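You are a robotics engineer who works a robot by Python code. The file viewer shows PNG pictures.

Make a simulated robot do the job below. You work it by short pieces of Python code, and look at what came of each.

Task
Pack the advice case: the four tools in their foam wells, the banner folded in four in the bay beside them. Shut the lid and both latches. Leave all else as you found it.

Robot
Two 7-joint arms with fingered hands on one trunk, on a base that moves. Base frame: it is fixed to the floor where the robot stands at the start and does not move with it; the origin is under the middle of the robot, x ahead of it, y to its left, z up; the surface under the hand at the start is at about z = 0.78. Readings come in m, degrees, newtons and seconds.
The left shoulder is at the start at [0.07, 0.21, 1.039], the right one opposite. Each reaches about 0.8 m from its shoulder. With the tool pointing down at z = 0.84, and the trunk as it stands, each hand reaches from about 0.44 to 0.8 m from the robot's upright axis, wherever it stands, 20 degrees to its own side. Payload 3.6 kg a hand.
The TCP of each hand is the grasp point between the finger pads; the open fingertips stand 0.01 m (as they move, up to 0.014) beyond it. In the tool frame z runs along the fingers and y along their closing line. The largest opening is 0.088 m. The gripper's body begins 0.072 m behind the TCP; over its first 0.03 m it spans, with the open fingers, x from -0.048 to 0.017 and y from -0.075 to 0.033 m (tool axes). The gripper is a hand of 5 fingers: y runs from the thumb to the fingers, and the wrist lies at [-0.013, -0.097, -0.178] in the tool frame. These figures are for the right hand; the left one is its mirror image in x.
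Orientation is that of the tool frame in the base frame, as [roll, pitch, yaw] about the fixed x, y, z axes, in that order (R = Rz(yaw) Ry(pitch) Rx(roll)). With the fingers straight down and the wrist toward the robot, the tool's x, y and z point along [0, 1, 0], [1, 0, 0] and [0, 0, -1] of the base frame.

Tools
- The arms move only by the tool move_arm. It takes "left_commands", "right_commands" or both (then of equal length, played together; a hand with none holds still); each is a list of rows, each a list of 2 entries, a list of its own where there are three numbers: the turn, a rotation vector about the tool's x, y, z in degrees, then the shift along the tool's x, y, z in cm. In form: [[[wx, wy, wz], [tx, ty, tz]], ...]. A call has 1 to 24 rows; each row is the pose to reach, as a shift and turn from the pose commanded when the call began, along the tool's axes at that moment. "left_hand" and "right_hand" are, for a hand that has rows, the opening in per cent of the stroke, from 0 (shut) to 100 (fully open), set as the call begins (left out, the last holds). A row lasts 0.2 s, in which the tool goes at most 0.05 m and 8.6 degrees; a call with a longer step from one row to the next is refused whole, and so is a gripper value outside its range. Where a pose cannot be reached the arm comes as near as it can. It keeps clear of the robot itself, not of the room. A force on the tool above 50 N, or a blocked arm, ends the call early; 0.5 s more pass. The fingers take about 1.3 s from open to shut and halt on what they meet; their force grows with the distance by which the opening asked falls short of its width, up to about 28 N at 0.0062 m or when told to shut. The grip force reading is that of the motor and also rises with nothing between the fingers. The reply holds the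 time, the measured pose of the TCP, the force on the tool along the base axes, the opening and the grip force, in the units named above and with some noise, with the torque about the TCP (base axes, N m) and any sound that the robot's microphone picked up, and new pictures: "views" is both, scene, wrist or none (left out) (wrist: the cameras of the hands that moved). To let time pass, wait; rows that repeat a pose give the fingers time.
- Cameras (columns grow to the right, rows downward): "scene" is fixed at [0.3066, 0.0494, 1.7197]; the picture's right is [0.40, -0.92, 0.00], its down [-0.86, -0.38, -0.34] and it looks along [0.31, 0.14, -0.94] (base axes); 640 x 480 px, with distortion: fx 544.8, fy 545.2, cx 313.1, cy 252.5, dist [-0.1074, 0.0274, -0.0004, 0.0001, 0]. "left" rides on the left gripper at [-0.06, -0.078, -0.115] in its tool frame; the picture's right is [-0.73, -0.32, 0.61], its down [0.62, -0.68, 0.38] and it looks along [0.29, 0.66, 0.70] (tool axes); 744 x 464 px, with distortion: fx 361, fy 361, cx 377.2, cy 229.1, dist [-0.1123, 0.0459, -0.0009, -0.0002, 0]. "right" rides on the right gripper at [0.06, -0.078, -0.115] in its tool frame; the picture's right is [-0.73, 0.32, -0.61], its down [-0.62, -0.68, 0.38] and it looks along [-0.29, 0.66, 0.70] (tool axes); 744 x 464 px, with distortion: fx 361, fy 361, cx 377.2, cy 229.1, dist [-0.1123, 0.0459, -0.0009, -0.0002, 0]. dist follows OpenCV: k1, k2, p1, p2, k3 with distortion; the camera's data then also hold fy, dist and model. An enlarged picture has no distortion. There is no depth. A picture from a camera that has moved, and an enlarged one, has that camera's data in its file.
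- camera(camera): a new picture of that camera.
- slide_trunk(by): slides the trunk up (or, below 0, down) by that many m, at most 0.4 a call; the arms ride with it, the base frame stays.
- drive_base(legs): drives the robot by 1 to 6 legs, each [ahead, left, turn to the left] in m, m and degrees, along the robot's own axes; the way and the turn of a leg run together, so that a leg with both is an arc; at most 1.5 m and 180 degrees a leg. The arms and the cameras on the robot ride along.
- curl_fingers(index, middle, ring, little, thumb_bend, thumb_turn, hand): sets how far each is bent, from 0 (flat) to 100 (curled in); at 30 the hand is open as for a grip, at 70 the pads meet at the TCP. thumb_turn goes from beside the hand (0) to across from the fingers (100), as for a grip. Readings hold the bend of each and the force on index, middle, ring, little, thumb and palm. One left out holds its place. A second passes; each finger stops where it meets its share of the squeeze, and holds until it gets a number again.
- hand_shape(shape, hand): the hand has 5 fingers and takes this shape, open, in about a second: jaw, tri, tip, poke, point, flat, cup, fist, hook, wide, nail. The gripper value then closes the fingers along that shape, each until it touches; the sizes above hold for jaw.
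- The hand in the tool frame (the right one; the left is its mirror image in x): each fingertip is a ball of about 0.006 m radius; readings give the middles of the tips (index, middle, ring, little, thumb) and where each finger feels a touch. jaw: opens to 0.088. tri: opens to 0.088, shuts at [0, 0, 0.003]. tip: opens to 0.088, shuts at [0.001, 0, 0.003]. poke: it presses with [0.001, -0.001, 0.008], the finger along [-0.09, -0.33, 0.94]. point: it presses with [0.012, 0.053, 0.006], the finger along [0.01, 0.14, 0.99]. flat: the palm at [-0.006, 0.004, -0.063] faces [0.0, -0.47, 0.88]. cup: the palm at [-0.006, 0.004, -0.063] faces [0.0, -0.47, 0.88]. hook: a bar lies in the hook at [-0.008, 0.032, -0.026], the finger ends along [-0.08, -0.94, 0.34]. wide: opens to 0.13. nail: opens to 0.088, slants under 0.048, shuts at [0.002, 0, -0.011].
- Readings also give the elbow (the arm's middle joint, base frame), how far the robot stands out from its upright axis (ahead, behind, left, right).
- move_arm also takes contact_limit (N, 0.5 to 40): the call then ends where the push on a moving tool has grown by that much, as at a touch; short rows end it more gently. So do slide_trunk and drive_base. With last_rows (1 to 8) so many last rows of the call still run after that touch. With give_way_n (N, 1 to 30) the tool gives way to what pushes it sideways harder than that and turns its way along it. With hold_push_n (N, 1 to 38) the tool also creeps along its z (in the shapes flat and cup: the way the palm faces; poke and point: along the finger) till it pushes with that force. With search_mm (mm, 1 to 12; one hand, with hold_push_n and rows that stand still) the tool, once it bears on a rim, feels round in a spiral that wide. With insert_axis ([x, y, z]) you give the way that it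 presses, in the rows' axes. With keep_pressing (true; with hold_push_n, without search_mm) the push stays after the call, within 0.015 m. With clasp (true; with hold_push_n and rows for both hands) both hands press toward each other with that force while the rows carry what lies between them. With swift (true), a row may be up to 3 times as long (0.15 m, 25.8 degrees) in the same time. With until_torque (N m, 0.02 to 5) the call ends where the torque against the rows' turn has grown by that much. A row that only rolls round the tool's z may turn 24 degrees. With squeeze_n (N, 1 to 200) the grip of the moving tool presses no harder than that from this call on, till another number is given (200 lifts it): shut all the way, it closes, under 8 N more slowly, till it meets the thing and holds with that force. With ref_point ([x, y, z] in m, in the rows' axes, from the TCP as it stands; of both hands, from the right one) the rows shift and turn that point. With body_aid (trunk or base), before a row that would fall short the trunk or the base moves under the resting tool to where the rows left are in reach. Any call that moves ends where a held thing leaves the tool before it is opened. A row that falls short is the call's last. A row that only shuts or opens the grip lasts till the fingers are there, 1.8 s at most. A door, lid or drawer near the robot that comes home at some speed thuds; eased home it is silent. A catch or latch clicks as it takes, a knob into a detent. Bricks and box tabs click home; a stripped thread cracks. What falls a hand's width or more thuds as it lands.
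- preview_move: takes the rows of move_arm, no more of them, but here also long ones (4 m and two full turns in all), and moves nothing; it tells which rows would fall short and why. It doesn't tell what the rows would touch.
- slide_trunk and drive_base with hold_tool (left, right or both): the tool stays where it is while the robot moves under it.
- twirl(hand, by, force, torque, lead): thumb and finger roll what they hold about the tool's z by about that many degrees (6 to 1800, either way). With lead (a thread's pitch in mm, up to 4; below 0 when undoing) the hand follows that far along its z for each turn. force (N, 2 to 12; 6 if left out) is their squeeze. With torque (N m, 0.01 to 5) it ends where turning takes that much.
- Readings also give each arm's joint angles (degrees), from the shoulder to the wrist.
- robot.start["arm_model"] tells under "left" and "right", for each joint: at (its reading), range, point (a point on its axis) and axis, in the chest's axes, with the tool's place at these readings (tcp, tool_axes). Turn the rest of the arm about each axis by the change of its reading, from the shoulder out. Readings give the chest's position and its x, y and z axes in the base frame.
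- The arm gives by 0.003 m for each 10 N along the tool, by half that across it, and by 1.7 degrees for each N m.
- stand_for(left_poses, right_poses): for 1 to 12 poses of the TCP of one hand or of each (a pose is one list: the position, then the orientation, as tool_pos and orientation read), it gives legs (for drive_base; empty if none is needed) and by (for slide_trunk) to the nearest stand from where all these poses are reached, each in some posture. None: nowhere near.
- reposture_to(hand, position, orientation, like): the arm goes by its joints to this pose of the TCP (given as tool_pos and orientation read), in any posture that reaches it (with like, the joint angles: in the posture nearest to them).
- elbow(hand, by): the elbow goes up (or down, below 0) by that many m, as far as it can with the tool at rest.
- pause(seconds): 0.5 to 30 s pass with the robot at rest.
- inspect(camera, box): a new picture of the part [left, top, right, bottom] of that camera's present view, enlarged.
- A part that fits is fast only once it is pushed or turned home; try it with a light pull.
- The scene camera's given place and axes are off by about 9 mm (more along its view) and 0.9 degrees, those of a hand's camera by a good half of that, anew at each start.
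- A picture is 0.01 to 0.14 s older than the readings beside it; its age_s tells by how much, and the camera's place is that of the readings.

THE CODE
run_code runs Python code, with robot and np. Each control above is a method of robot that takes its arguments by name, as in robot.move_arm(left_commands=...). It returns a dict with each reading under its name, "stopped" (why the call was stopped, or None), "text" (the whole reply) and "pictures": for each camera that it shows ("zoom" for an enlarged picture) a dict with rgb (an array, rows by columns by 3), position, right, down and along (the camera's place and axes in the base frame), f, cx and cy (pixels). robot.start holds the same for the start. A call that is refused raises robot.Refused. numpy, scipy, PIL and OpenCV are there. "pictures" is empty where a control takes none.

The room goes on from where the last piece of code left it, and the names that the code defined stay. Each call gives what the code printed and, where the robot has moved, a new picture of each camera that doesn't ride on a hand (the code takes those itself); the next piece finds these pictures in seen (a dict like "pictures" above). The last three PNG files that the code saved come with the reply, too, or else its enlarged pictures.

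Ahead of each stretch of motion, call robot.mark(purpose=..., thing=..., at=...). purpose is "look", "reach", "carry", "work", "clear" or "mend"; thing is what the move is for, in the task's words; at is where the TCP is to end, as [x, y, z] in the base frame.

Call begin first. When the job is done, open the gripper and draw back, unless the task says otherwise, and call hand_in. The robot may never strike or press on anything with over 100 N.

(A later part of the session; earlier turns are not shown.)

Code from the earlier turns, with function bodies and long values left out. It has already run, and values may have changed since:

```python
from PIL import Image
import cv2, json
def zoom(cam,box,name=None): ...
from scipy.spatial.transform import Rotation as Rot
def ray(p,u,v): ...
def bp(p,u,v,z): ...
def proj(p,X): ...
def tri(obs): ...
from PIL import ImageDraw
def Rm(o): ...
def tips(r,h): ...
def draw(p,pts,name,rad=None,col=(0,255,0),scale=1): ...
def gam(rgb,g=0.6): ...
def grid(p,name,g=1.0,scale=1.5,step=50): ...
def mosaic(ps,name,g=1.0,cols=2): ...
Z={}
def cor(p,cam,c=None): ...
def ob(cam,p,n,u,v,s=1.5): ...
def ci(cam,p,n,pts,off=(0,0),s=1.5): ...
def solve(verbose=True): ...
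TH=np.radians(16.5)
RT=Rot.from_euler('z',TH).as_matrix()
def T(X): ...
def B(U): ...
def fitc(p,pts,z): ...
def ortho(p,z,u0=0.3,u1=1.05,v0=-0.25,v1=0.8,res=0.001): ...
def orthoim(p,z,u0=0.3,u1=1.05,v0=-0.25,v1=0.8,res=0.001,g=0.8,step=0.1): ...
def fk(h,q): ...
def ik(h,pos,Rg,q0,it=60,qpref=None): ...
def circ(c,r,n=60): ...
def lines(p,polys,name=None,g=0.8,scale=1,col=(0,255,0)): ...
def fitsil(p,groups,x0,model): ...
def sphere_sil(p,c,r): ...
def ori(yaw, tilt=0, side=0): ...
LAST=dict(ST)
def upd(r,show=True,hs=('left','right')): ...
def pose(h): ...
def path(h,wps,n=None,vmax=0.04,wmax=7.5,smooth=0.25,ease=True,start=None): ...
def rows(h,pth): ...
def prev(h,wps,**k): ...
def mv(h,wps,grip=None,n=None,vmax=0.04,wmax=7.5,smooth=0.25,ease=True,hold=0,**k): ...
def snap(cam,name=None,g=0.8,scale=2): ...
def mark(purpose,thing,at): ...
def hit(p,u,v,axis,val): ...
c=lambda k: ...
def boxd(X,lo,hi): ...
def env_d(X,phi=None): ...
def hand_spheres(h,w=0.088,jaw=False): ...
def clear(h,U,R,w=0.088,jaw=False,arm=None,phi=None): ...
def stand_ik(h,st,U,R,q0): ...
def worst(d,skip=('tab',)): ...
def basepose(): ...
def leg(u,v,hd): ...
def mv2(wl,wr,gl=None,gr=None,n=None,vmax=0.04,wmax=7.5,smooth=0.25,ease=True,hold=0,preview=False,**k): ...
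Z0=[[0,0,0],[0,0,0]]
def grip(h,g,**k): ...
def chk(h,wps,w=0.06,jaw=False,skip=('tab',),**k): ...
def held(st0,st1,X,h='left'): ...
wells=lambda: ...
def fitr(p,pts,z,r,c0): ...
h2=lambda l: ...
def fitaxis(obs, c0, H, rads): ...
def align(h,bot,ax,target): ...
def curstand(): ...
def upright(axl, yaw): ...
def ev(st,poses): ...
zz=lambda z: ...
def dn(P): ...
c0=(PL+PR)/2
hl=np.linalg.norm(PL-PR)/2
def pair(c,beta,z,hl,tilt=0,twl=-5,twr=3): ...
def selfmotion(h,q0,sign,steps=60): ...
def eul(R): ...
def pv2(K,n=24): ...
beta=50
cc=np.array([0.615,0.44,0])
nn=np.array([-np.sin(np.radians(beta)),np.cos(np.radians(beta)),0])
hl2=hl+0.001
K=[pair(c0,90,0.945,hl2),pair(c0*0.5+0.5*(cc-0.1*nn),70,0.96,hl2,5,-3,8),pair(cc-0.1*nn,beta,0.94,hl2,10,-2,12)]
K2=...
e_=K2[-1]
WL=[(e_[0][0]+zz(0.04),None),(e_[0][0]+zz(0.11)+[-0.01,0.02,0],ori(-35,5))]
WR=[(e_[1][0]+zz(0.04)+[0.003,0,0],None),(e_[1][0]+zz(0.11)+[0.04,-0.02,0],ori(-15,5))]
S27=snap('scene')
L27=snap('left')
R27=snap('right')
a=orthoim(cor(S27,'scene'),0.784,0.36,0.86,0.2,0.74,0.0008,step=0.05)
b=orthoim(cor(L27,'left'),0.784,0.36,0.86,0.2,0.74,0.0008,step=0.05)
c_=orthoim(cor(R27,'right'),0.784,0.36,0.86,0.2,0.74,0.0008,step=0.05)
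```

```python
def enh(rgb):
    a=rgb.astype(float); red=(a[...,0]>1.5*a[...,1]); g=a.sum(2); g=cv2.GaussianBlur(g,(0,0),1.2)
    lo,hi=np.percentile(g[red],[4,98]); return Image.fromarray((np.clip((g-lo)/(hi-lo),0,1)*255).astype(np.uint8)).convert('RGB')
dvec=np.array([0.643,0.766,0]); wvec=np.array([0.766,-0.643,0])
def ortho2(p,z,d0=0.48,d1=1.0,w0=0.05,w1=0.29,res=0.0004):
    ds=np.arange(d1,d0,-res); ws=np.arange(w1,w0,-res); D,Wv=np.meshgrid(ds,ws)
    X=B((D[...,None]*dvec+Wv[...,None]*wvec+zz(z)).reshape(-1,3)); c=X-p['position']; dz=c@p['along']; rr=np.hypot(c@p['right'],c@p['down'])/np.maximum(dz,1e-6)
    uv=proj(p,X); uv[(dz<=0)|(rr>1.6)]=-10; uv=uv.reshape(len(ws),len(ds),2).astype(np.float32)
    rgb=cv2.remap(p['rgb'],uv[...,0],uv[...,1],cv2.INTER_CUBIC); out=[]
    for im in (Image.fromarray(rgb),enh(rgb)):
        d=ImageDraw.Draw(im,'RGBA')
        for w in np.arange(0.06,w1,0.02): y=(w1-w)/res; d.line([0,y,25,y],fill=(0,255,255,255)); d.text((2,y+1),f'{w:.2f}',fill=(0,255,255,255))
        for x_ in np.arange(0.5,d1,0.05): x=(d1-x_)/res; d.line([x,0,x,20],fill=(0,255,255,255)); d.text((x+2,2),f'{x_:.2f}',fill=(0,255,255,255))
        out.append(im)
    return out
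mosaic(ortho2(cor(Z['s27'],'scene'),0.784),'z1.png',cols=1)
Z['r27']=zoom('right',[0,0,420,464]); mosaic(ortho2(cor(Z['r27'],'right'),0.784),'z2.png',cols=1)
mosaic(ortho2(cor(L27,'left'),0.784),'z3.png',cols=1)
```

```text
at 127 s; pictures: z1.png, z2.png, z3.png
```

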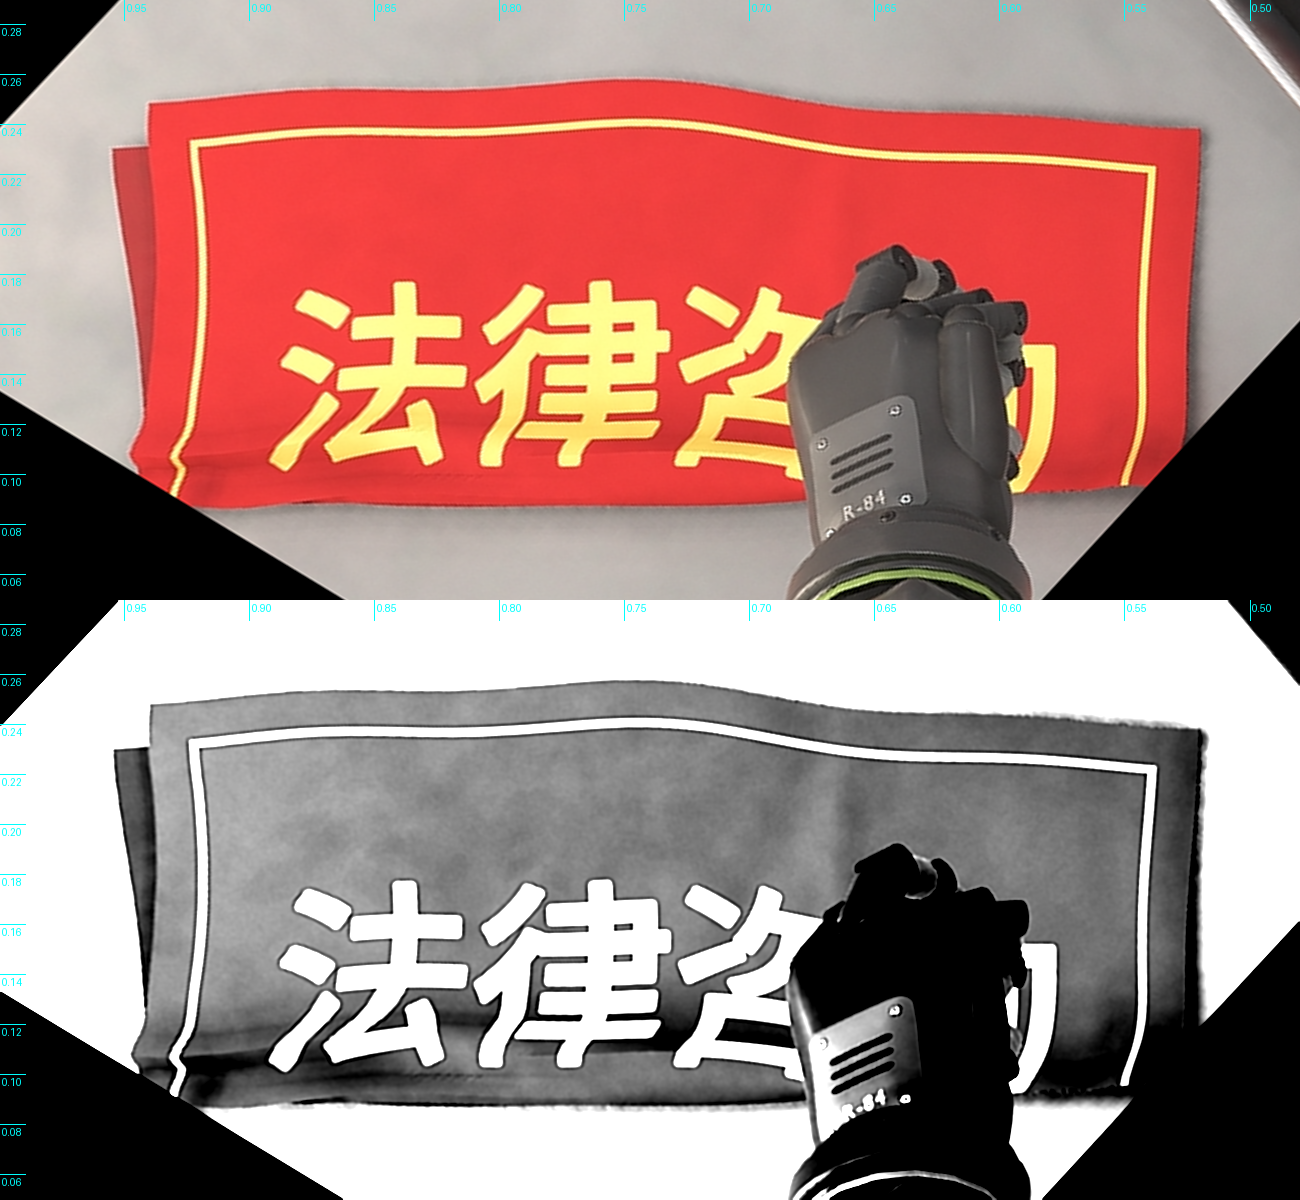

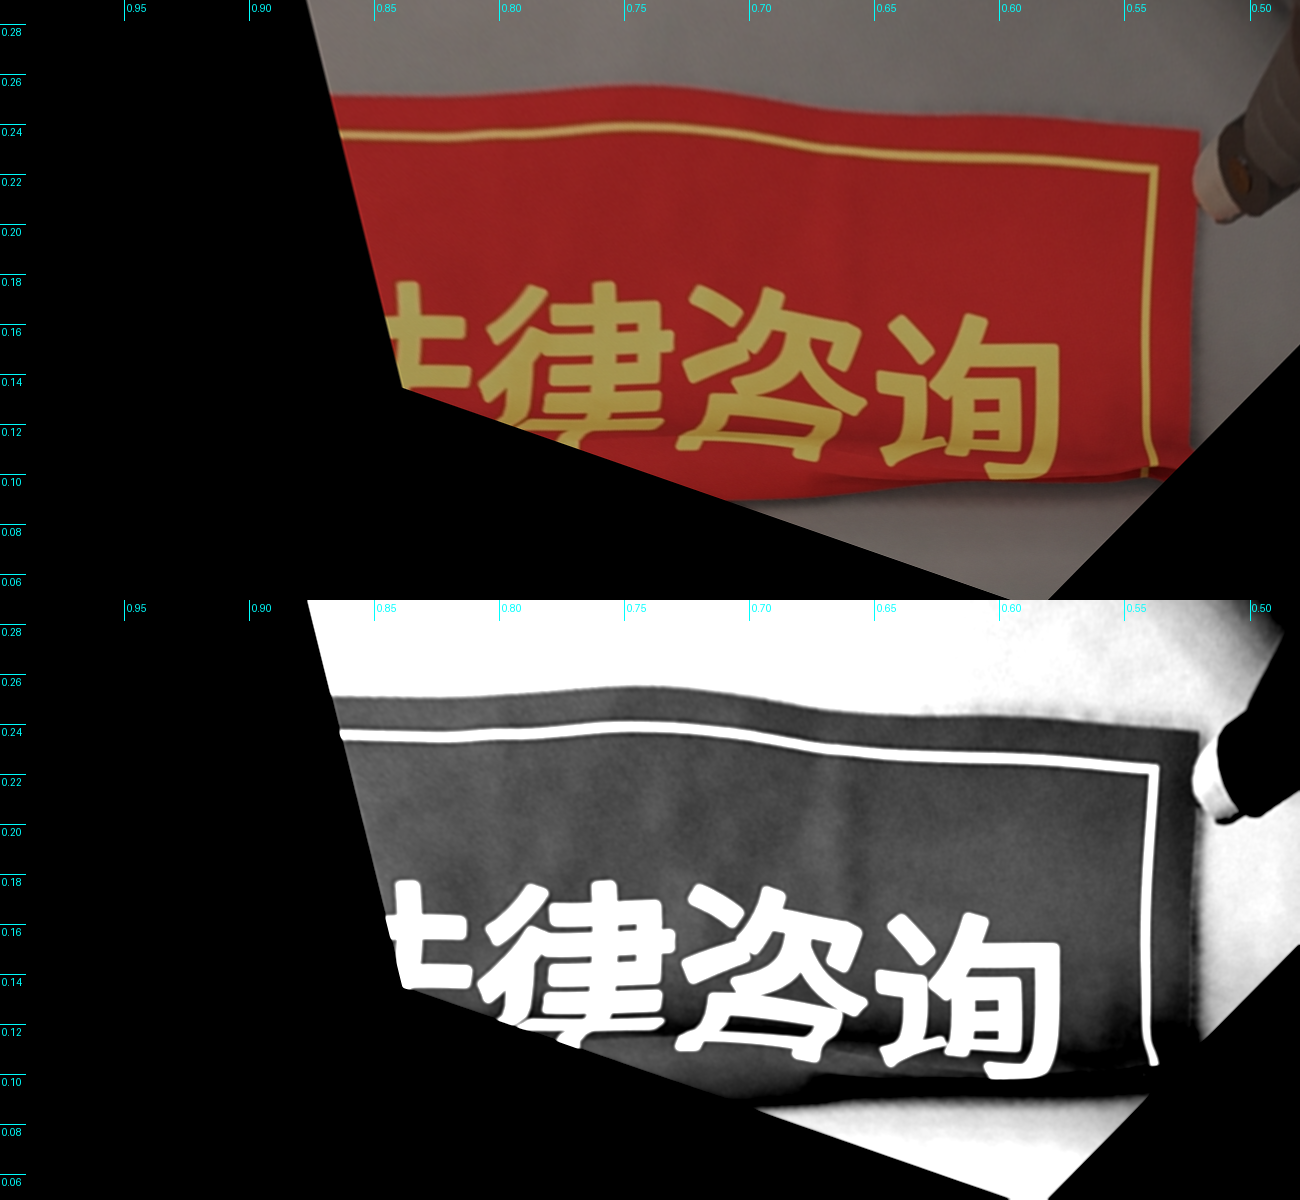

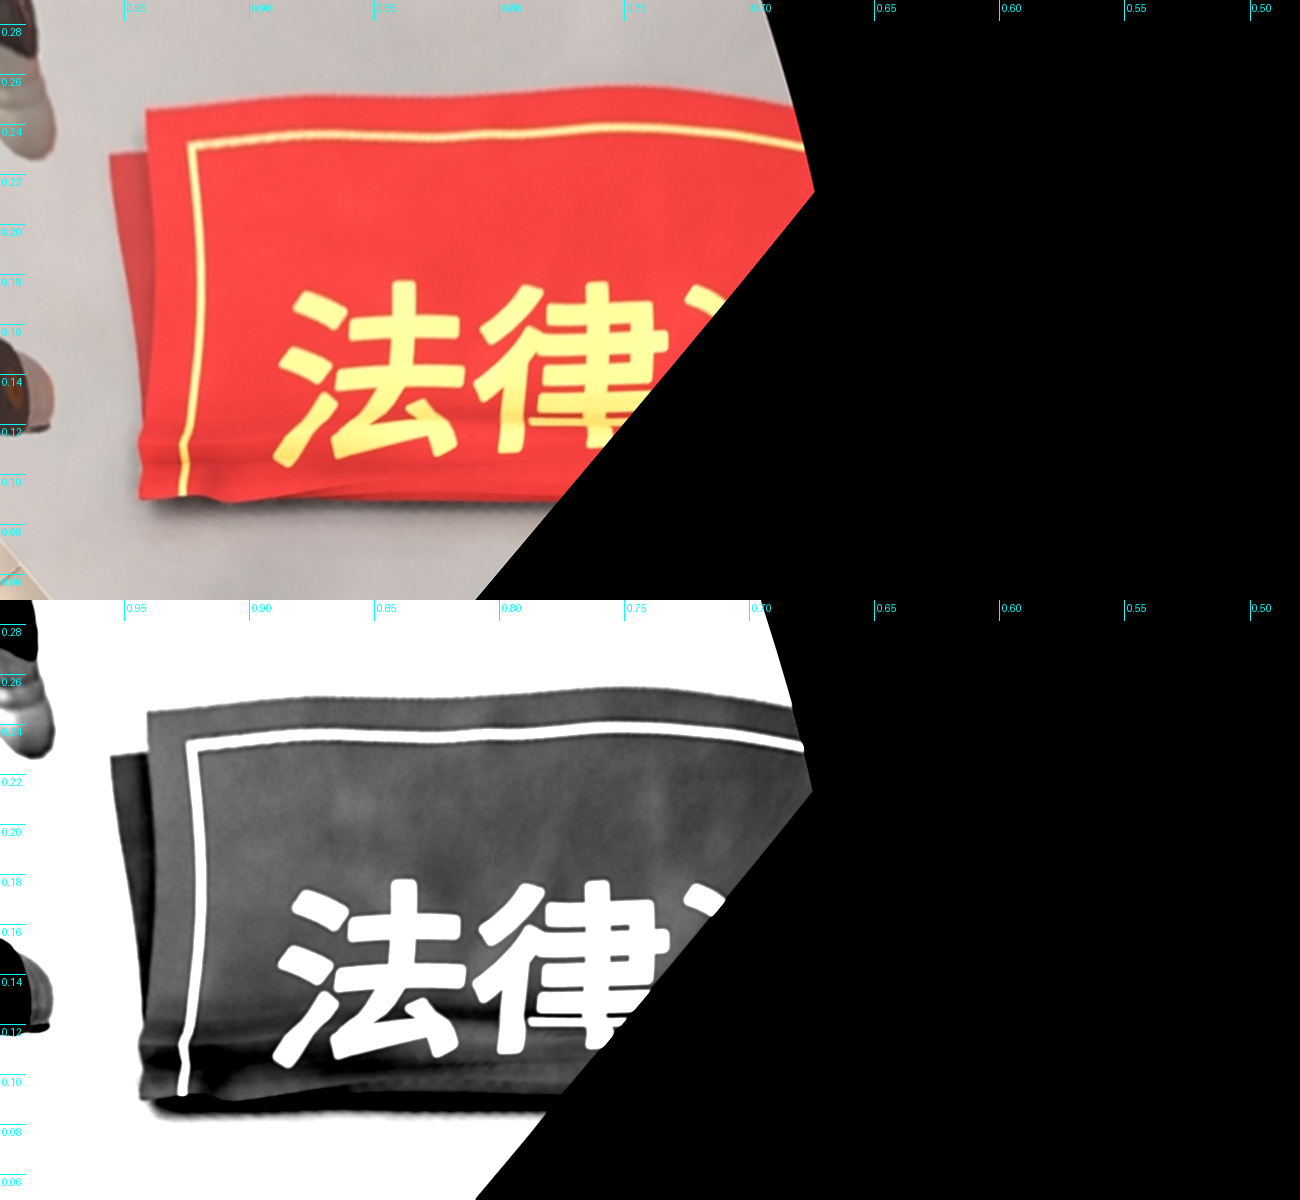

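```python
dw=lambda d,w,z=0: d*dvec+w*wvec+zz(z)
def duo(c,yaw,z,tilt=0,sep=0.052,tl=-24,tr=13,ll=-10,lr=7):
    n=np.array([-np.sin(np.radians(yaw)),np.cos(np.radians(yaw)),0]); c=np.r_[np.array(c)[:2],z]
    Rp=Rot.from_euler('z',TH+np.radians(yaw)).as_matrix()@Rot.from_euler('y',-tilt,degrees=True).as_matrix()@Rot.from_euler('z',-TH).as_matrix()
    return (c+sep*n,Rp@ori(tl,0,ll)),(c-sep*n,Rp@ori(tr,0,lr))
def handgap(k,w=0.04):
    S_=[]
    for h,(U,R) in zip(('left','right'),k):
        s=hand_spheres(h,w); S_.append((U+s[:,:3]@(RT.T@R).T,s[:,3]))
    D=np.linalg.norm(S_[0][0][:,None]-S_[1][0][None],axis=2)-S_[0][1][:,None]-S_[1][1][None]; return D.min().round(3),np.unravel_index(D.argmin(),D.shape)
c2=dw(0.734,0.160); print(c2,handgap(duo(c2,50,0.79)))
qL=[LAST['left_joint angles'],[90,40,-100,100,50,-70,80]]; qR=[LAST['right_joint angles'],[90,40,-100,100,50,-70,80]]
def PP(n,k): return [(n+'L','left',*k[0]),(n+'R','right',*k[1])]
for st in [(0.05,0.1,33,1.136),(0.05,0.12,38,1.136),(0.03,0.15,30,1.136),(0.06,0.08,40,1.136)]:
    ev(st,PP('p',duo(c2,50,0.79))+PP('up',duo(c2,50,1.0))+PP('in',duo(c2-0.06*dvec,45,1.09)))
for st in [(0.05,0.1,-15,1.136),(0.0,0.0,-5,1.136),(-0.03,0.0,-5,1.136),(-0.03,0.05,-10,1.136),(-0.03,0.0,-5,1.2)]:
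    ev(st,PP('hi',duo([0.52,-0.07],0,1.09))+PP('s',duo([0.475,-0.07],0,0.99))+PP('e',duo([0.67,-0.07],0,0.825)))
for z in (0.815,0.825,0.835):
    k=duo([0.665,-0.068],0,z); print(z,worst(clear('left',*k[0],0.03)),worst(clear('right',*k[1],0.03)))
```

```text
[0.5945 0.4594 0.    ] (np.float64(0.034), (np.int64(26), np.int64(26)))
(0.05, 0.1, 33, 1.136) pL:0.000/r0.52/q6=-42 pR:0.000/r0.57/q6=-26 upL:0.000/r0.49/q6=-60 upR:0.000/r0.54/q6=-43 inL:0.000/r0.46/q6=-69 inR:0.000/r0.49/q6=-48
(0.05, 0.12, 38, 1.136) pL:0.000/r0.53/q6=-42 pR:0.000/r0.54/q6=-18 upL:0.000/r0.50/q6=-60 upR:0.000/r0.51/q6=-39 inL:0.000/r0.47/q6=-68 inR:0.000/r0.46/q6=-47
(0.03, 0.15, 30, 1.136) pL:0.000/r0.51/q6=-46 pR:0.000/r0.56/q6=-27 upL:0.000/r0.48/q6=-63 upR:0.000/r0.54/q6=-43 inL:0.000/r0.46/q6=-71 inR:0.000/r0.48/q6=-48
(0.06, 0.08, 40, 1.136) pL:0.000/r0.54/q6=-39 pR:0.000/r0.55/q6=-20 upL:0.000/r0.52/q6=-58 upR:0.000/r0.52/q6=-40 inL:0.000/r0.49/q6=-66 inR:0.000/r0.47/q6=-47
(0.05, 0.1, -15, 1.136) hiL:0.000/r0.38/q6=-78 hiR:0.000/r0.40/q6=-45 sL:0.000/r0.33/q6=-78 sR:0.000/r0.33/q6=-33 eL:0.000/r0.50/q6=-45 eR:0.000/r0.54/q6=-23
(0.0, 0.0, -5, 1.136) hiL:0.000/r0.41/q6=-69 hiR:0.000/r0.41/q6=-48 sL:0.000/r0.35/q6=-66 sR:0.000/r0.34/q6=-42 eL:0.000/r0.55/q6=-38 eR:0.000/r0.55/q6=-23
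(-0.03, 0.0, -5, 1.136) hiL:0.000/r0.44/q6=-67 hiR:0.000/r0.44/q6=-47 sL:0.000/r0.38/q6=-63 sR:0.000/r0.37/q6=-39 eL:0.000/r0.58/q6=-38 eR:0.000/r0.58/q6=-30
(-0.03, 0.05, -10, 1.136) hiL:0.000/r0.44/q6=-70 hiR:0.000/r0.45/q6=-46 sL:0.000/r0.38/q6=-66 sR:0.000/r0.39/q6=-34 eL:0.000/r0.57/q6=-38 eR:0.000/r0.60/q6=-38
(-0.03, 0.0, -5, 1.2) hiL:0.000/r0.42/q6=-62 hiR:0.000/r0.42/q6=-40 sL:0.000/r0.38/q6=-59 sR:0.000/r0.37/q6=-37 eL:0.000/r0.60/q6=-34 eR:0.000/r0.60/q6=-31
0.815 ('wb', (-0.01, 2)) ('wb', (-0.012, 2))
0.825 ('wb', (-0.009, 2)) ('wb', (-0.009, 2))
0.835 ('lid', (-0.008, 6)) ('lid', (-0.008, 6))
at 127 s; pictures: none, as the robot has not moved
```

```python
c2=dw(0.742,0.160)
mark('reach','banner',c2+zz(0.79))
lg=leg(0.04,0.12,33); print(lg)
r=upd(robot.drive_base(legs=[lg])); print(basepose())
k0=duo(c2,50,0.86); k1=duo(c2,50,0.803)
print(pv2([k0,k1],n=12)); print(pv2([k0,duo(c2,50,0.785),duo(c2,50,1.0),duo(c2-0.07*dvec,42,1.09)],n=24))
```

```text
[-0.04218228780619985, -0.48389941084608207, 51.5]
t 129.8 stopped None
  left T [0.3876 0.6713 0.9108] y [0.95 0.29 0.09] z [ 0.08  0.03 -1.  ] F [-0.1  0.2 -0.2] w 0.0366 ff [0.0, 0.0, 0.0, 0.0, 0.0, 0.0] q [89.7, 61.2, -99.4, 99.8, 65.9, -42.7, 33.5]
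  right T [0.5288 0.3175 0.9103] y [0.8  0.6  0.09] z [ 0.07  0.05 -1.  ] F [ 1.1 -0.5  0.6] w 0.0355 ff [0.0, 0.1, 0.0, 0.0, 0.0, 0.0] q [114.9, 33.9, -130.2, 120.4, 46.0, -56.7, 102.2]
(array([0.0346, 0.1226]), np.float64(33.5))
['every row is in reach']
['every row is in reach']
at 130 s; pictures: scene
```

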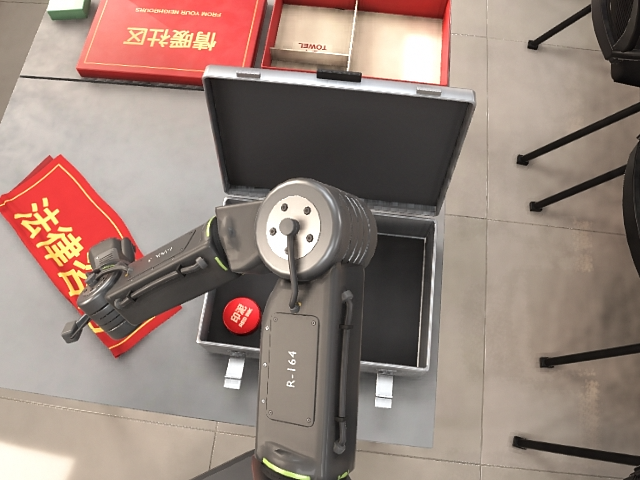

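```python
r=mv2([k0[0],k1[0]],[k0[1],k1[1]],gl=50,gr=50,vmax=0.03); print(T(r['left_elbow']),T(r['right_elbow']))
ST28=dict(LAST); L28=snap('left'); R28=snap('right')
for h in ('left','right'):
    t=T(tips(ST28,h)[[0,1,4]]); print(h,np.c_[t@dvec,t@wvec,t[:,2]])
draw(cor(L28,'left'),dn(tips(ST28,'left')[[0,1,4]]),'z1.png',0.003,scale=2); draw(cor(R28,'right'),dn(tips(ST28,'right')[[0,1,4]]),'z2.png',0.003,scale=2)
```

```text
t 133.4 stopped None
  left T [0.5596 0.5003 0.8012] y [0.9  0.44 0.  ] z [ 0.08 -0.16 -0.98] F [ 0.2  0.4 -0.1] w 0.0429 ff [0.0, 0.0, 0.0, 0.0, 0.0, 0.0] q [75.6, 20.4, -96.6, 71.6, 51.7, -45.0, 64.6]
  right T [0.6408 0.4343 0.8008] y [0.46 0.89 0.  ] z [-0.11  0.06 -0.99] F [0.1 0.4 0.2] w 0.0426 ff [0.0, 0.1, 0.0, 0.0, 0.0, 0.1] q [82.6, 19.0, -109.9, 54.9, 100.7, -30.1, 6.1]
   ["left joints allow a turn about the tool's z of: [20.0, -70.0]", "right joints allow a turn about the tool's z of: [0.0, 0.0]"]
[0.1791 0.5631 1.0594] [0.4975 0.0882 1.085 ]
left [[0.7656 0.1254 0.7997]
 [0.7721 0.1119 0.7969]
 [0.7171 0.0964 0.7985]]
right [[0.7696 0.1977 0.799 ]
 [0.7736 0.2121 0.7972]
 [0.7174 0.2172 0.798 ]]
at 133 s; pictures: scene, z1.png, z2.png
```

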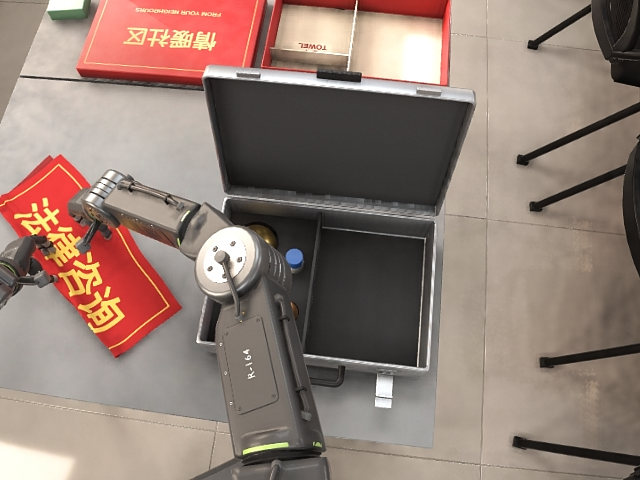

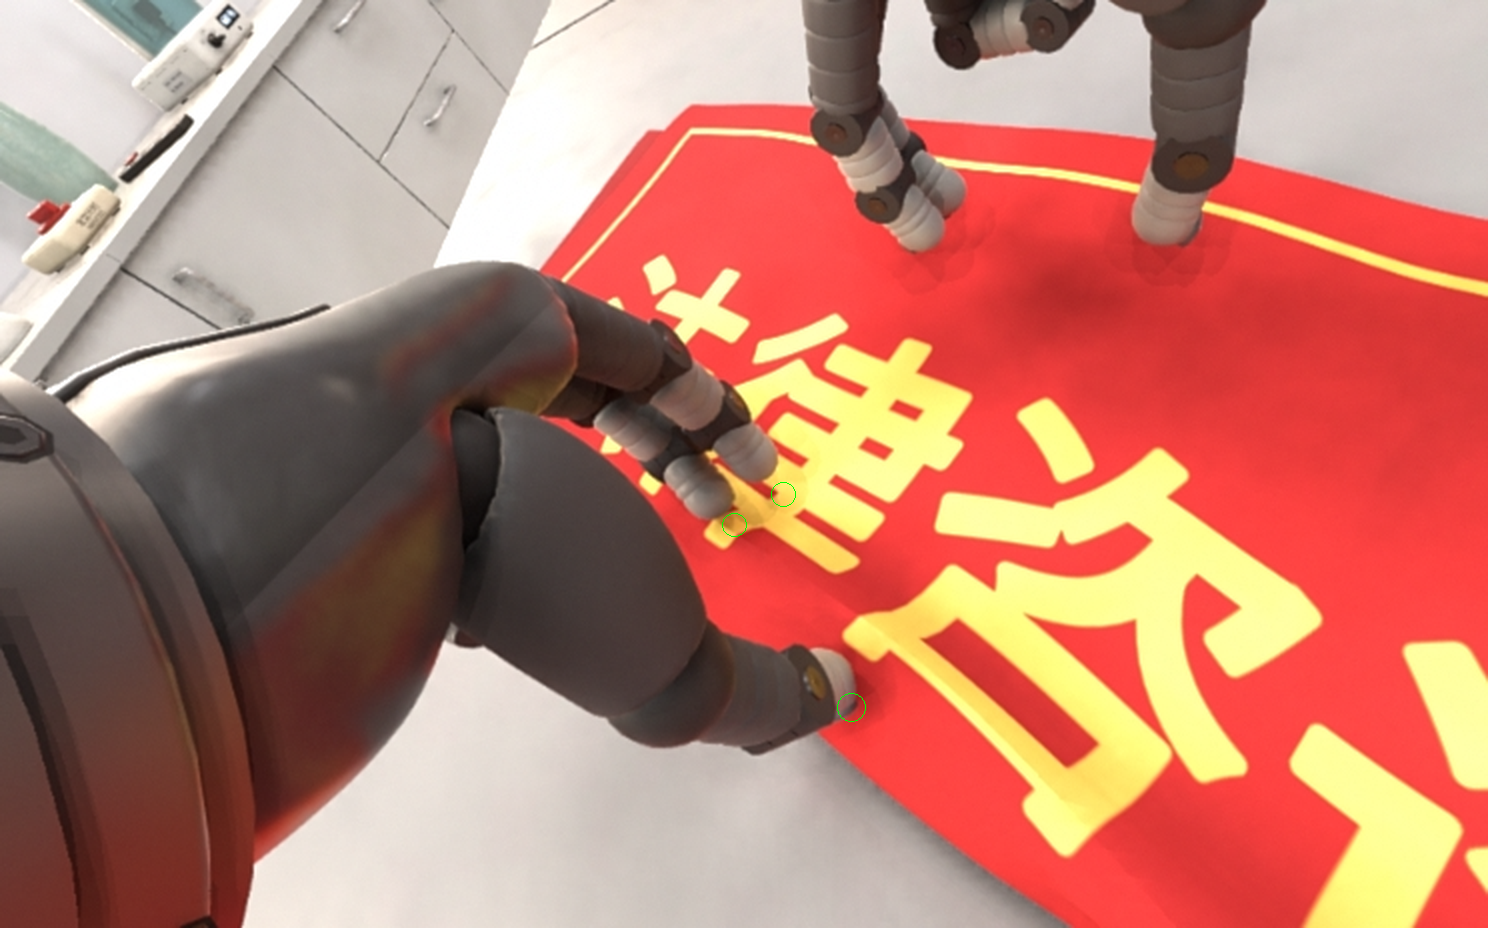

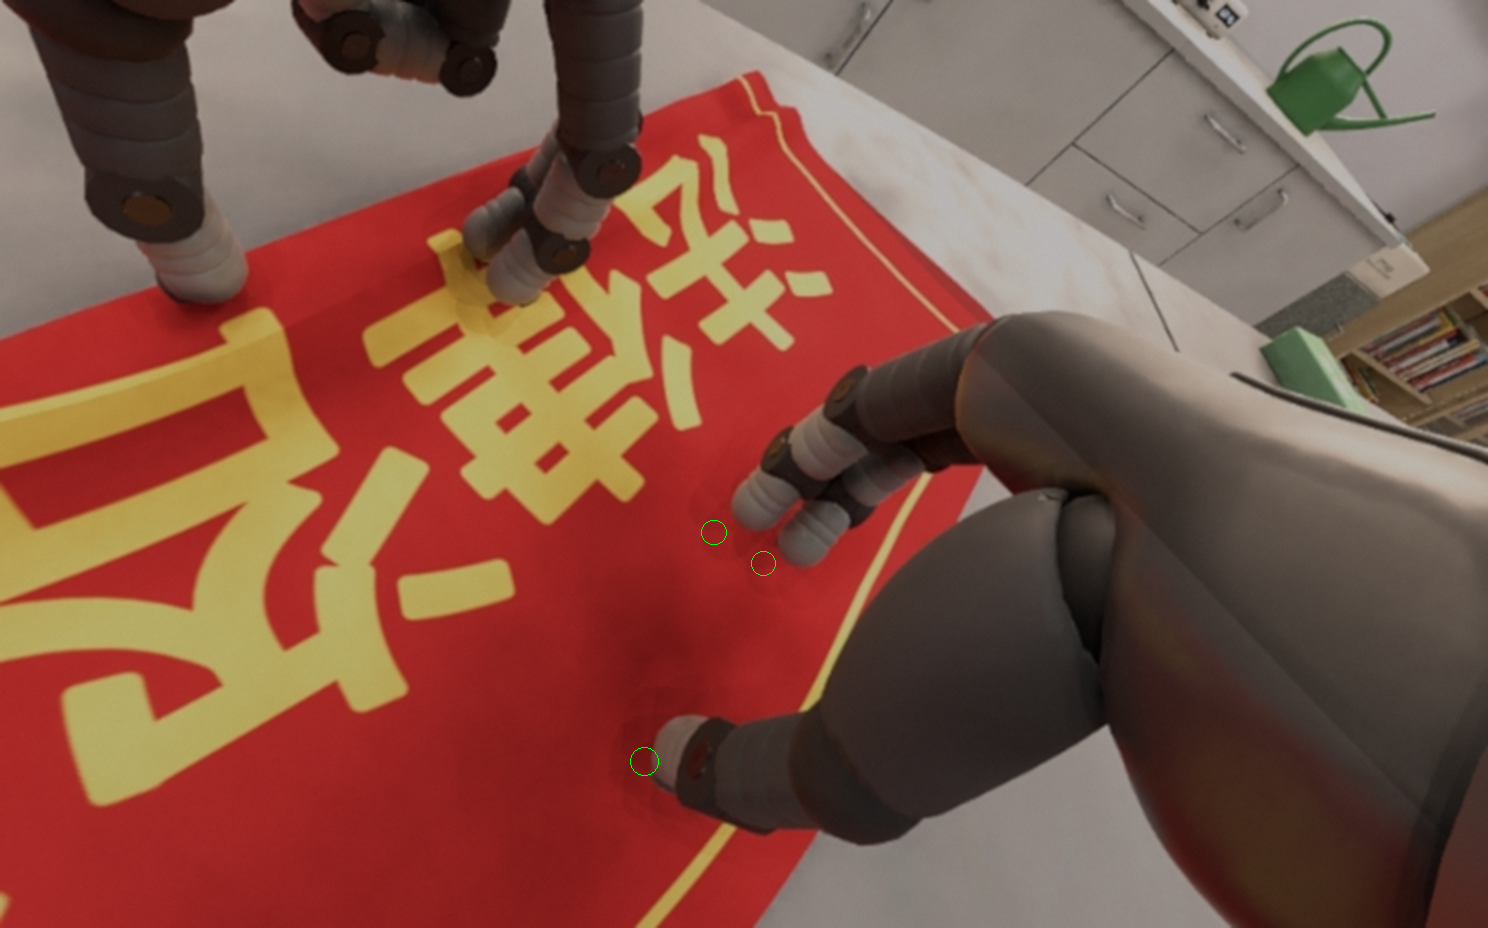

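```python
c2=dw(0.740,0.1605)
DK=dict(tl=-16,tr=12,ll=-9,lr=6,sep=0.051)
k2=duo(c2,50,0.796,**DK); print(handgap(k2),pv2([k2,duo(c2,50,0.787,**DK),duo(c2,50,1.0,**DK),duo(c2-0.07*dvec,42,1.09,**DK)]))
r=mv2([k2[0]],[k2[1]],wmax=4)
mark('work','banner',c2+zz(0.79))
r=upd(robot.move_arm(left_commands=[Z0]*5,right_commands=[Z0]*5,hold_push_n=6))
r=upd(robot.move_arm(left_commands=[Z0]*9,right_commands=[Z0]*9,left_hand=0,right_hand=0,hold_push_n=5)); print(r['left_fingertips'],r['right_fingertips'],r['left_grip_force'],r['right_grip_force'])
ST29=dict(LAST); L29=snap('left','z1.png'); R29=snap('right','z2.png')
```

```text
(np.float64(0.013), (np.int64(26), np.int64(26))) ['every row is in reach']
t 134.5 stopped None
  left T [0.5606 0.4944 0.7979] y [0.83 0.56 0.  ] z [ 0.09 -0.13 -0.99] F [-0.1 -0.3  1.4] w 0.0429 ff [0.1, 0.1, 0.0, 0.0, 0.0, 0.0] q [75.6, 18.2, -98.0, 71.9, 46.0, -50.6, 76.4]
  right T [0.636  0.429  0.7989] y [ 0.46  0.89 -0.  ] z [-0.1   0.05 -0.99] F [-0.5  0.1  0.3] w 0.0426 ff [0.0, 0.0, 0.0, 0.1, 0.0, 0.0] q [83.3, 19.6, -112.1, 57.4, 97.9, -28.6, 10.5]
   ["left joints allow a turn about the tool's z of: [30.0, -70.0]", "right joints allow a turn about the tool's z of: [0.0, 0.0]"]
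t 136.0 stopped None
  left T [0.5603 0.4938 0.791 ] y [0.83 0.56 0.01] z [ 0.09 -0.12 -0.99] F [-0.9  2.2  4.9] w 0.0439 ff [0.1, 0.0, 0.0, 0.0, 0.0, 0.0] q [74.8, 17.5, -98.1, 70.7, 45.1, -49.8, 76.6]
  right T [0.636  0.431  0.7907] y [0.47 0.89 0.  ] z [-0.1   0.05 -0.99] F [ 0.1 -0.6  5.5] w 0.0433 ff [0.0, 0.1, 0.1, 0.0, 0.1, 0.0] q [81.9, 18.8, -111.5, 55.6, 98.0, -28.2, 9.4]
   ['left_mean force: [-0.09, 0.68, 2.2]', 'right_mean force: [0.06, 0.11, 2.32]', "left joints allow a turn about the tool's z of: [30.0, -70.0]", "right joints allow a turn about the tool's z of: [0.0, 0.0]"]
t 138.4 stopped None
  left T [0.5605 0.4934 0.7909] y [0.83 0.56 0.01] z [ 0.09 -0.13 -0.99] F [ 3.  -1.2  6.5] w 0.0 ff [0.0, 0.0, 0.1, 0.1, 0.0, 0.0] q [74.8, 17.6, -97.9, 70.9, 45.3, -49.8, 76.4]
  right T [0.6345 0.4303 0.7923] y [0.47 0.89 0.  ] z [-0.1   0.05 -0.99] F [-1.8  0.3  6.7] w 0.0002 ff [0.0, 0.1, 0.0, 0.0, 0.1, 0.0] q [82.0, 18.8, -111.4, 55.8, 97.8, -28.4, 9.6]
   ['left_mean force: [1.81, 0.29, 5.62]', 'right_mean force: [-1.08, 1.18, 5.78]', "left joints allow a turn about the tool's z of: [30.0, -70.0]", "right joints allow a turn about the tool's z of: [0.0, 0.0]"]
[[-0.0079, 0.0023, 0.0042], [0.007, 0.0069, 0.0041], [0.0207, -0.0067, -0.0467], [0.0308, -0.0069, -0.0522], [0.0001, -0.008, 0.0042]] [[0.0086, 0.0008, 0.0031], [-0.0069, 0.0062, 0.0045], [-0.0211, -0.0061, -0.0476], [-0.0305, -0.0071, -0.0528], [-0.0002, -0.0084, 0.0034]] 28.3 28.0
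at 139 s; pictures: scene, z1.png, z2.png
```

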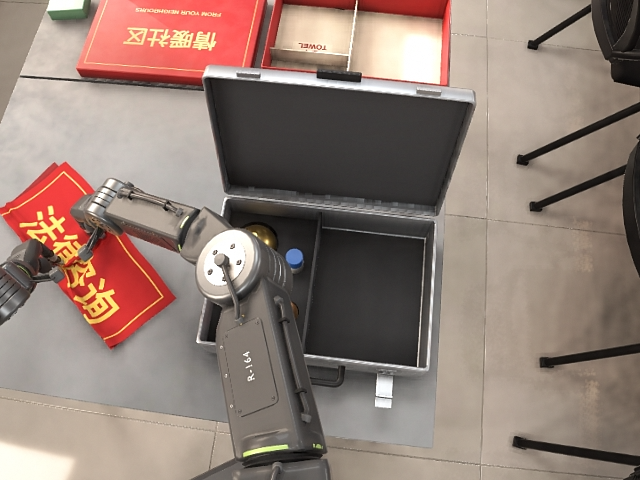

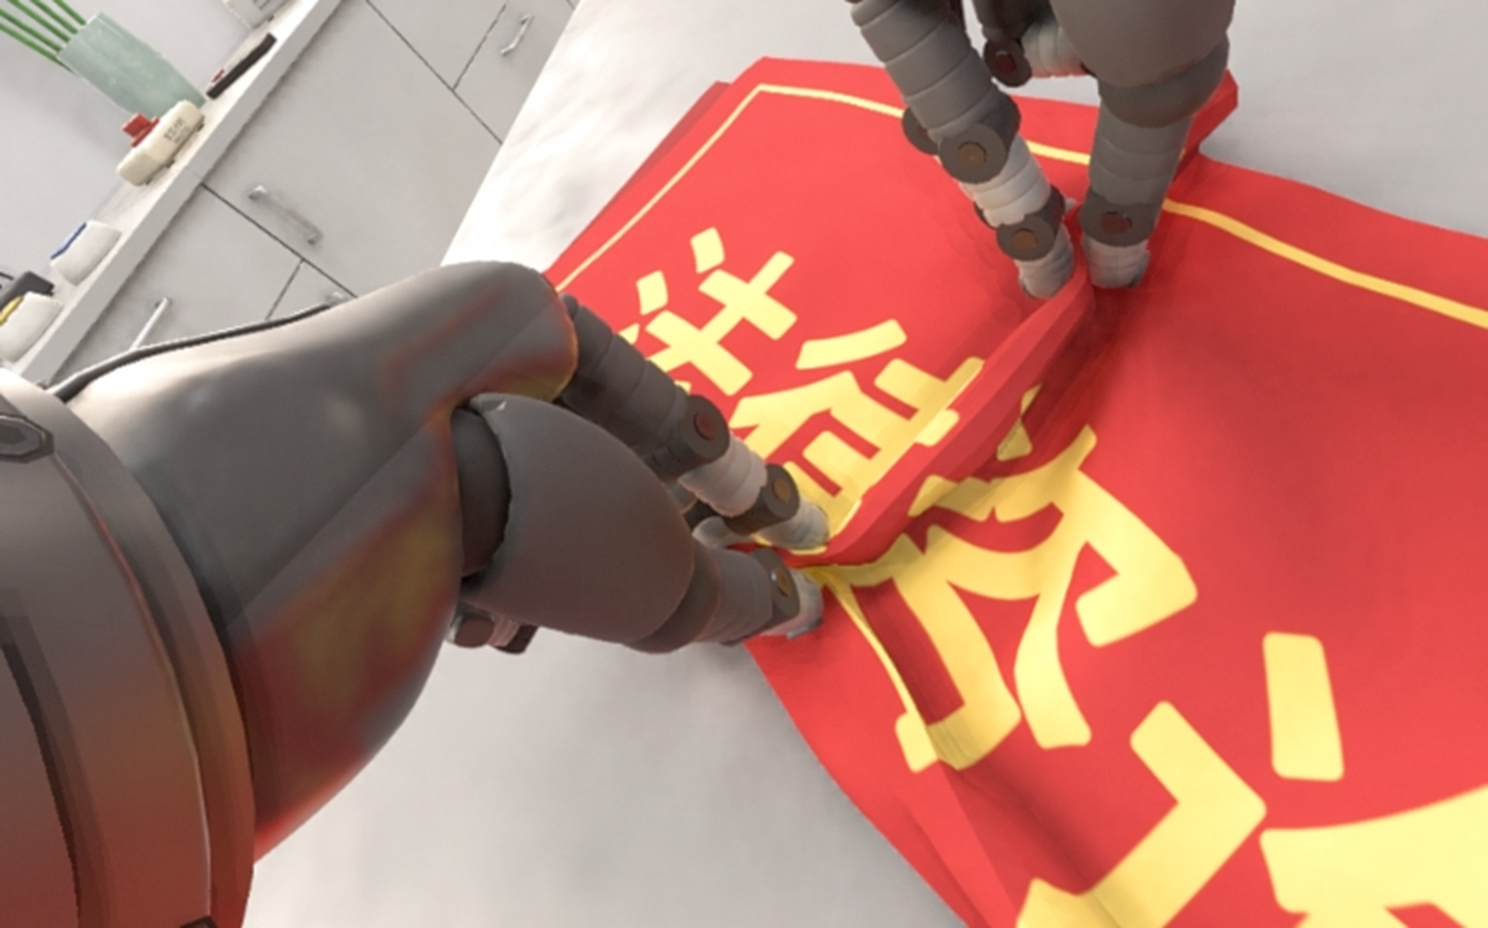

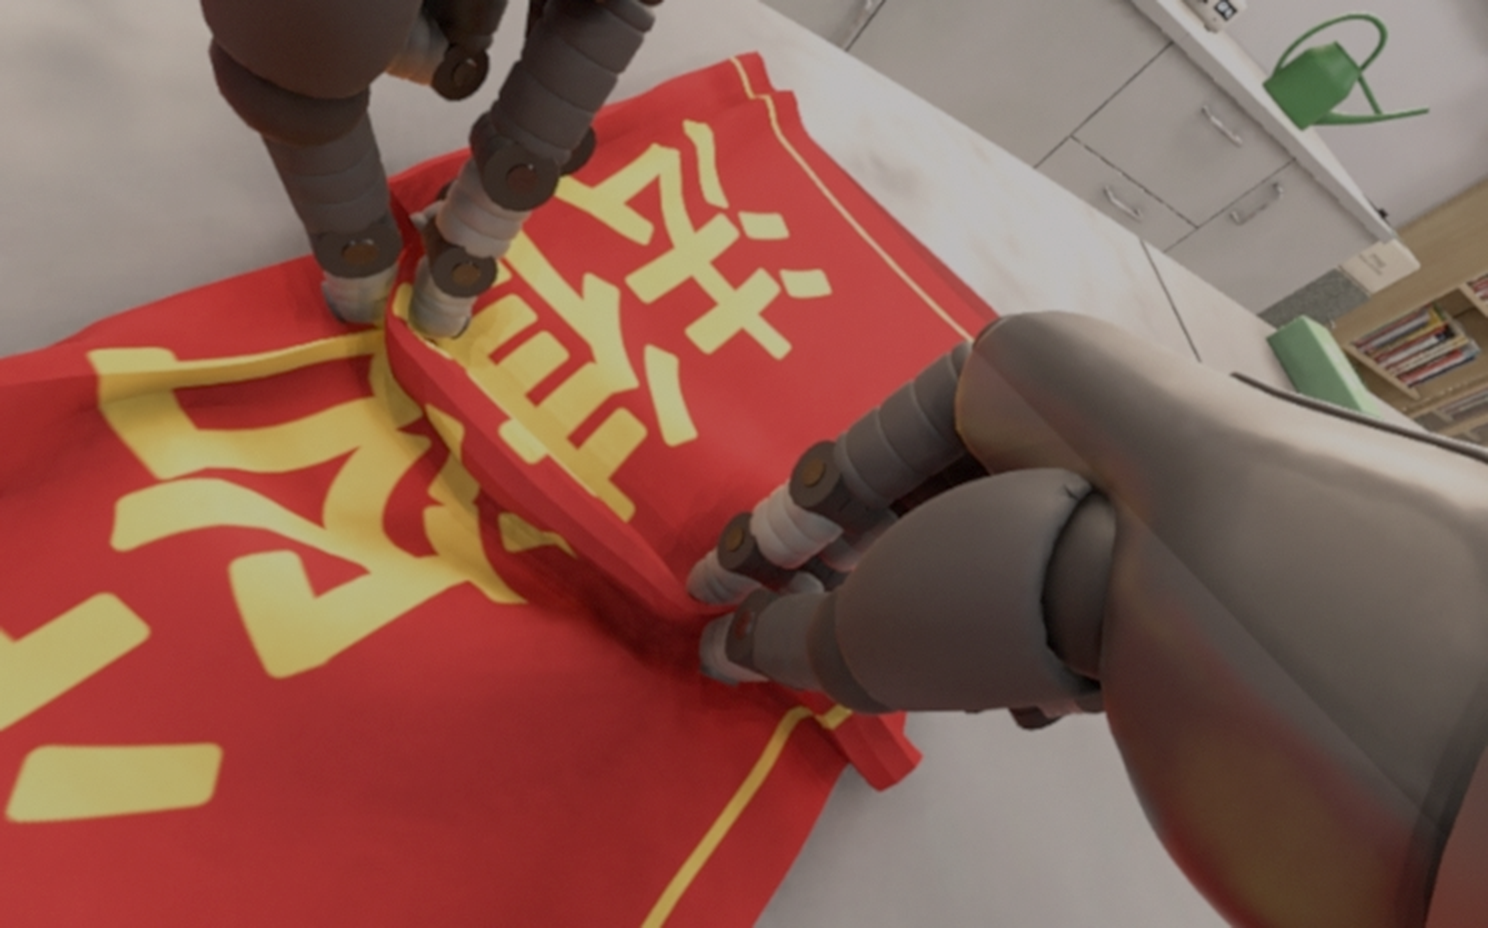

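```python
mark('carry','banner',c2+zz(0.88))
k=duo(c2,50,0.88,**DK)
r=mv2([k[0]],[k[1]],vmax=0.014)
L30=snap('left','z1.png'); R30=snap('right','z2.png'); zoom('scene',[0,140,200,350],'z3.png')
```

```text
t 141.4 stopped None
  left T [0.5605 0.497  0.8785] y [ 0.83  0.56 -0.01] z [ 0.08 -0.13 -0.99] F [ 4.8 -2.8 -0.3] w 0.0 ff [0.0, 0.0, 0.0, 0.1, 0.0, 0.1] q [83.2, 20.9, -94.8, 78.3, 53.3, -58.3, 73.4]
  right T [0.637  0.431  0.8762] y [ 0.47  0.88 -0.  ] z [-0.09  0.04 -0.99] F [-3.3  2.6 -0.2] w 0.0002 ff [0.0, 0.0, 0.0, 0.0, 0.0, 0.0] q [92.3, 22.5, -111.4, 64.6, 96.8, -35.3, 16.1]
   ["left joints allow a turn about the tool's z of: [90.0, -70.0]", "right joints allow a turn about the tool's z of: [90.0, -40.0]"]
at 143 s; pictures: scene, z1.png, z2.png, z3.png
```

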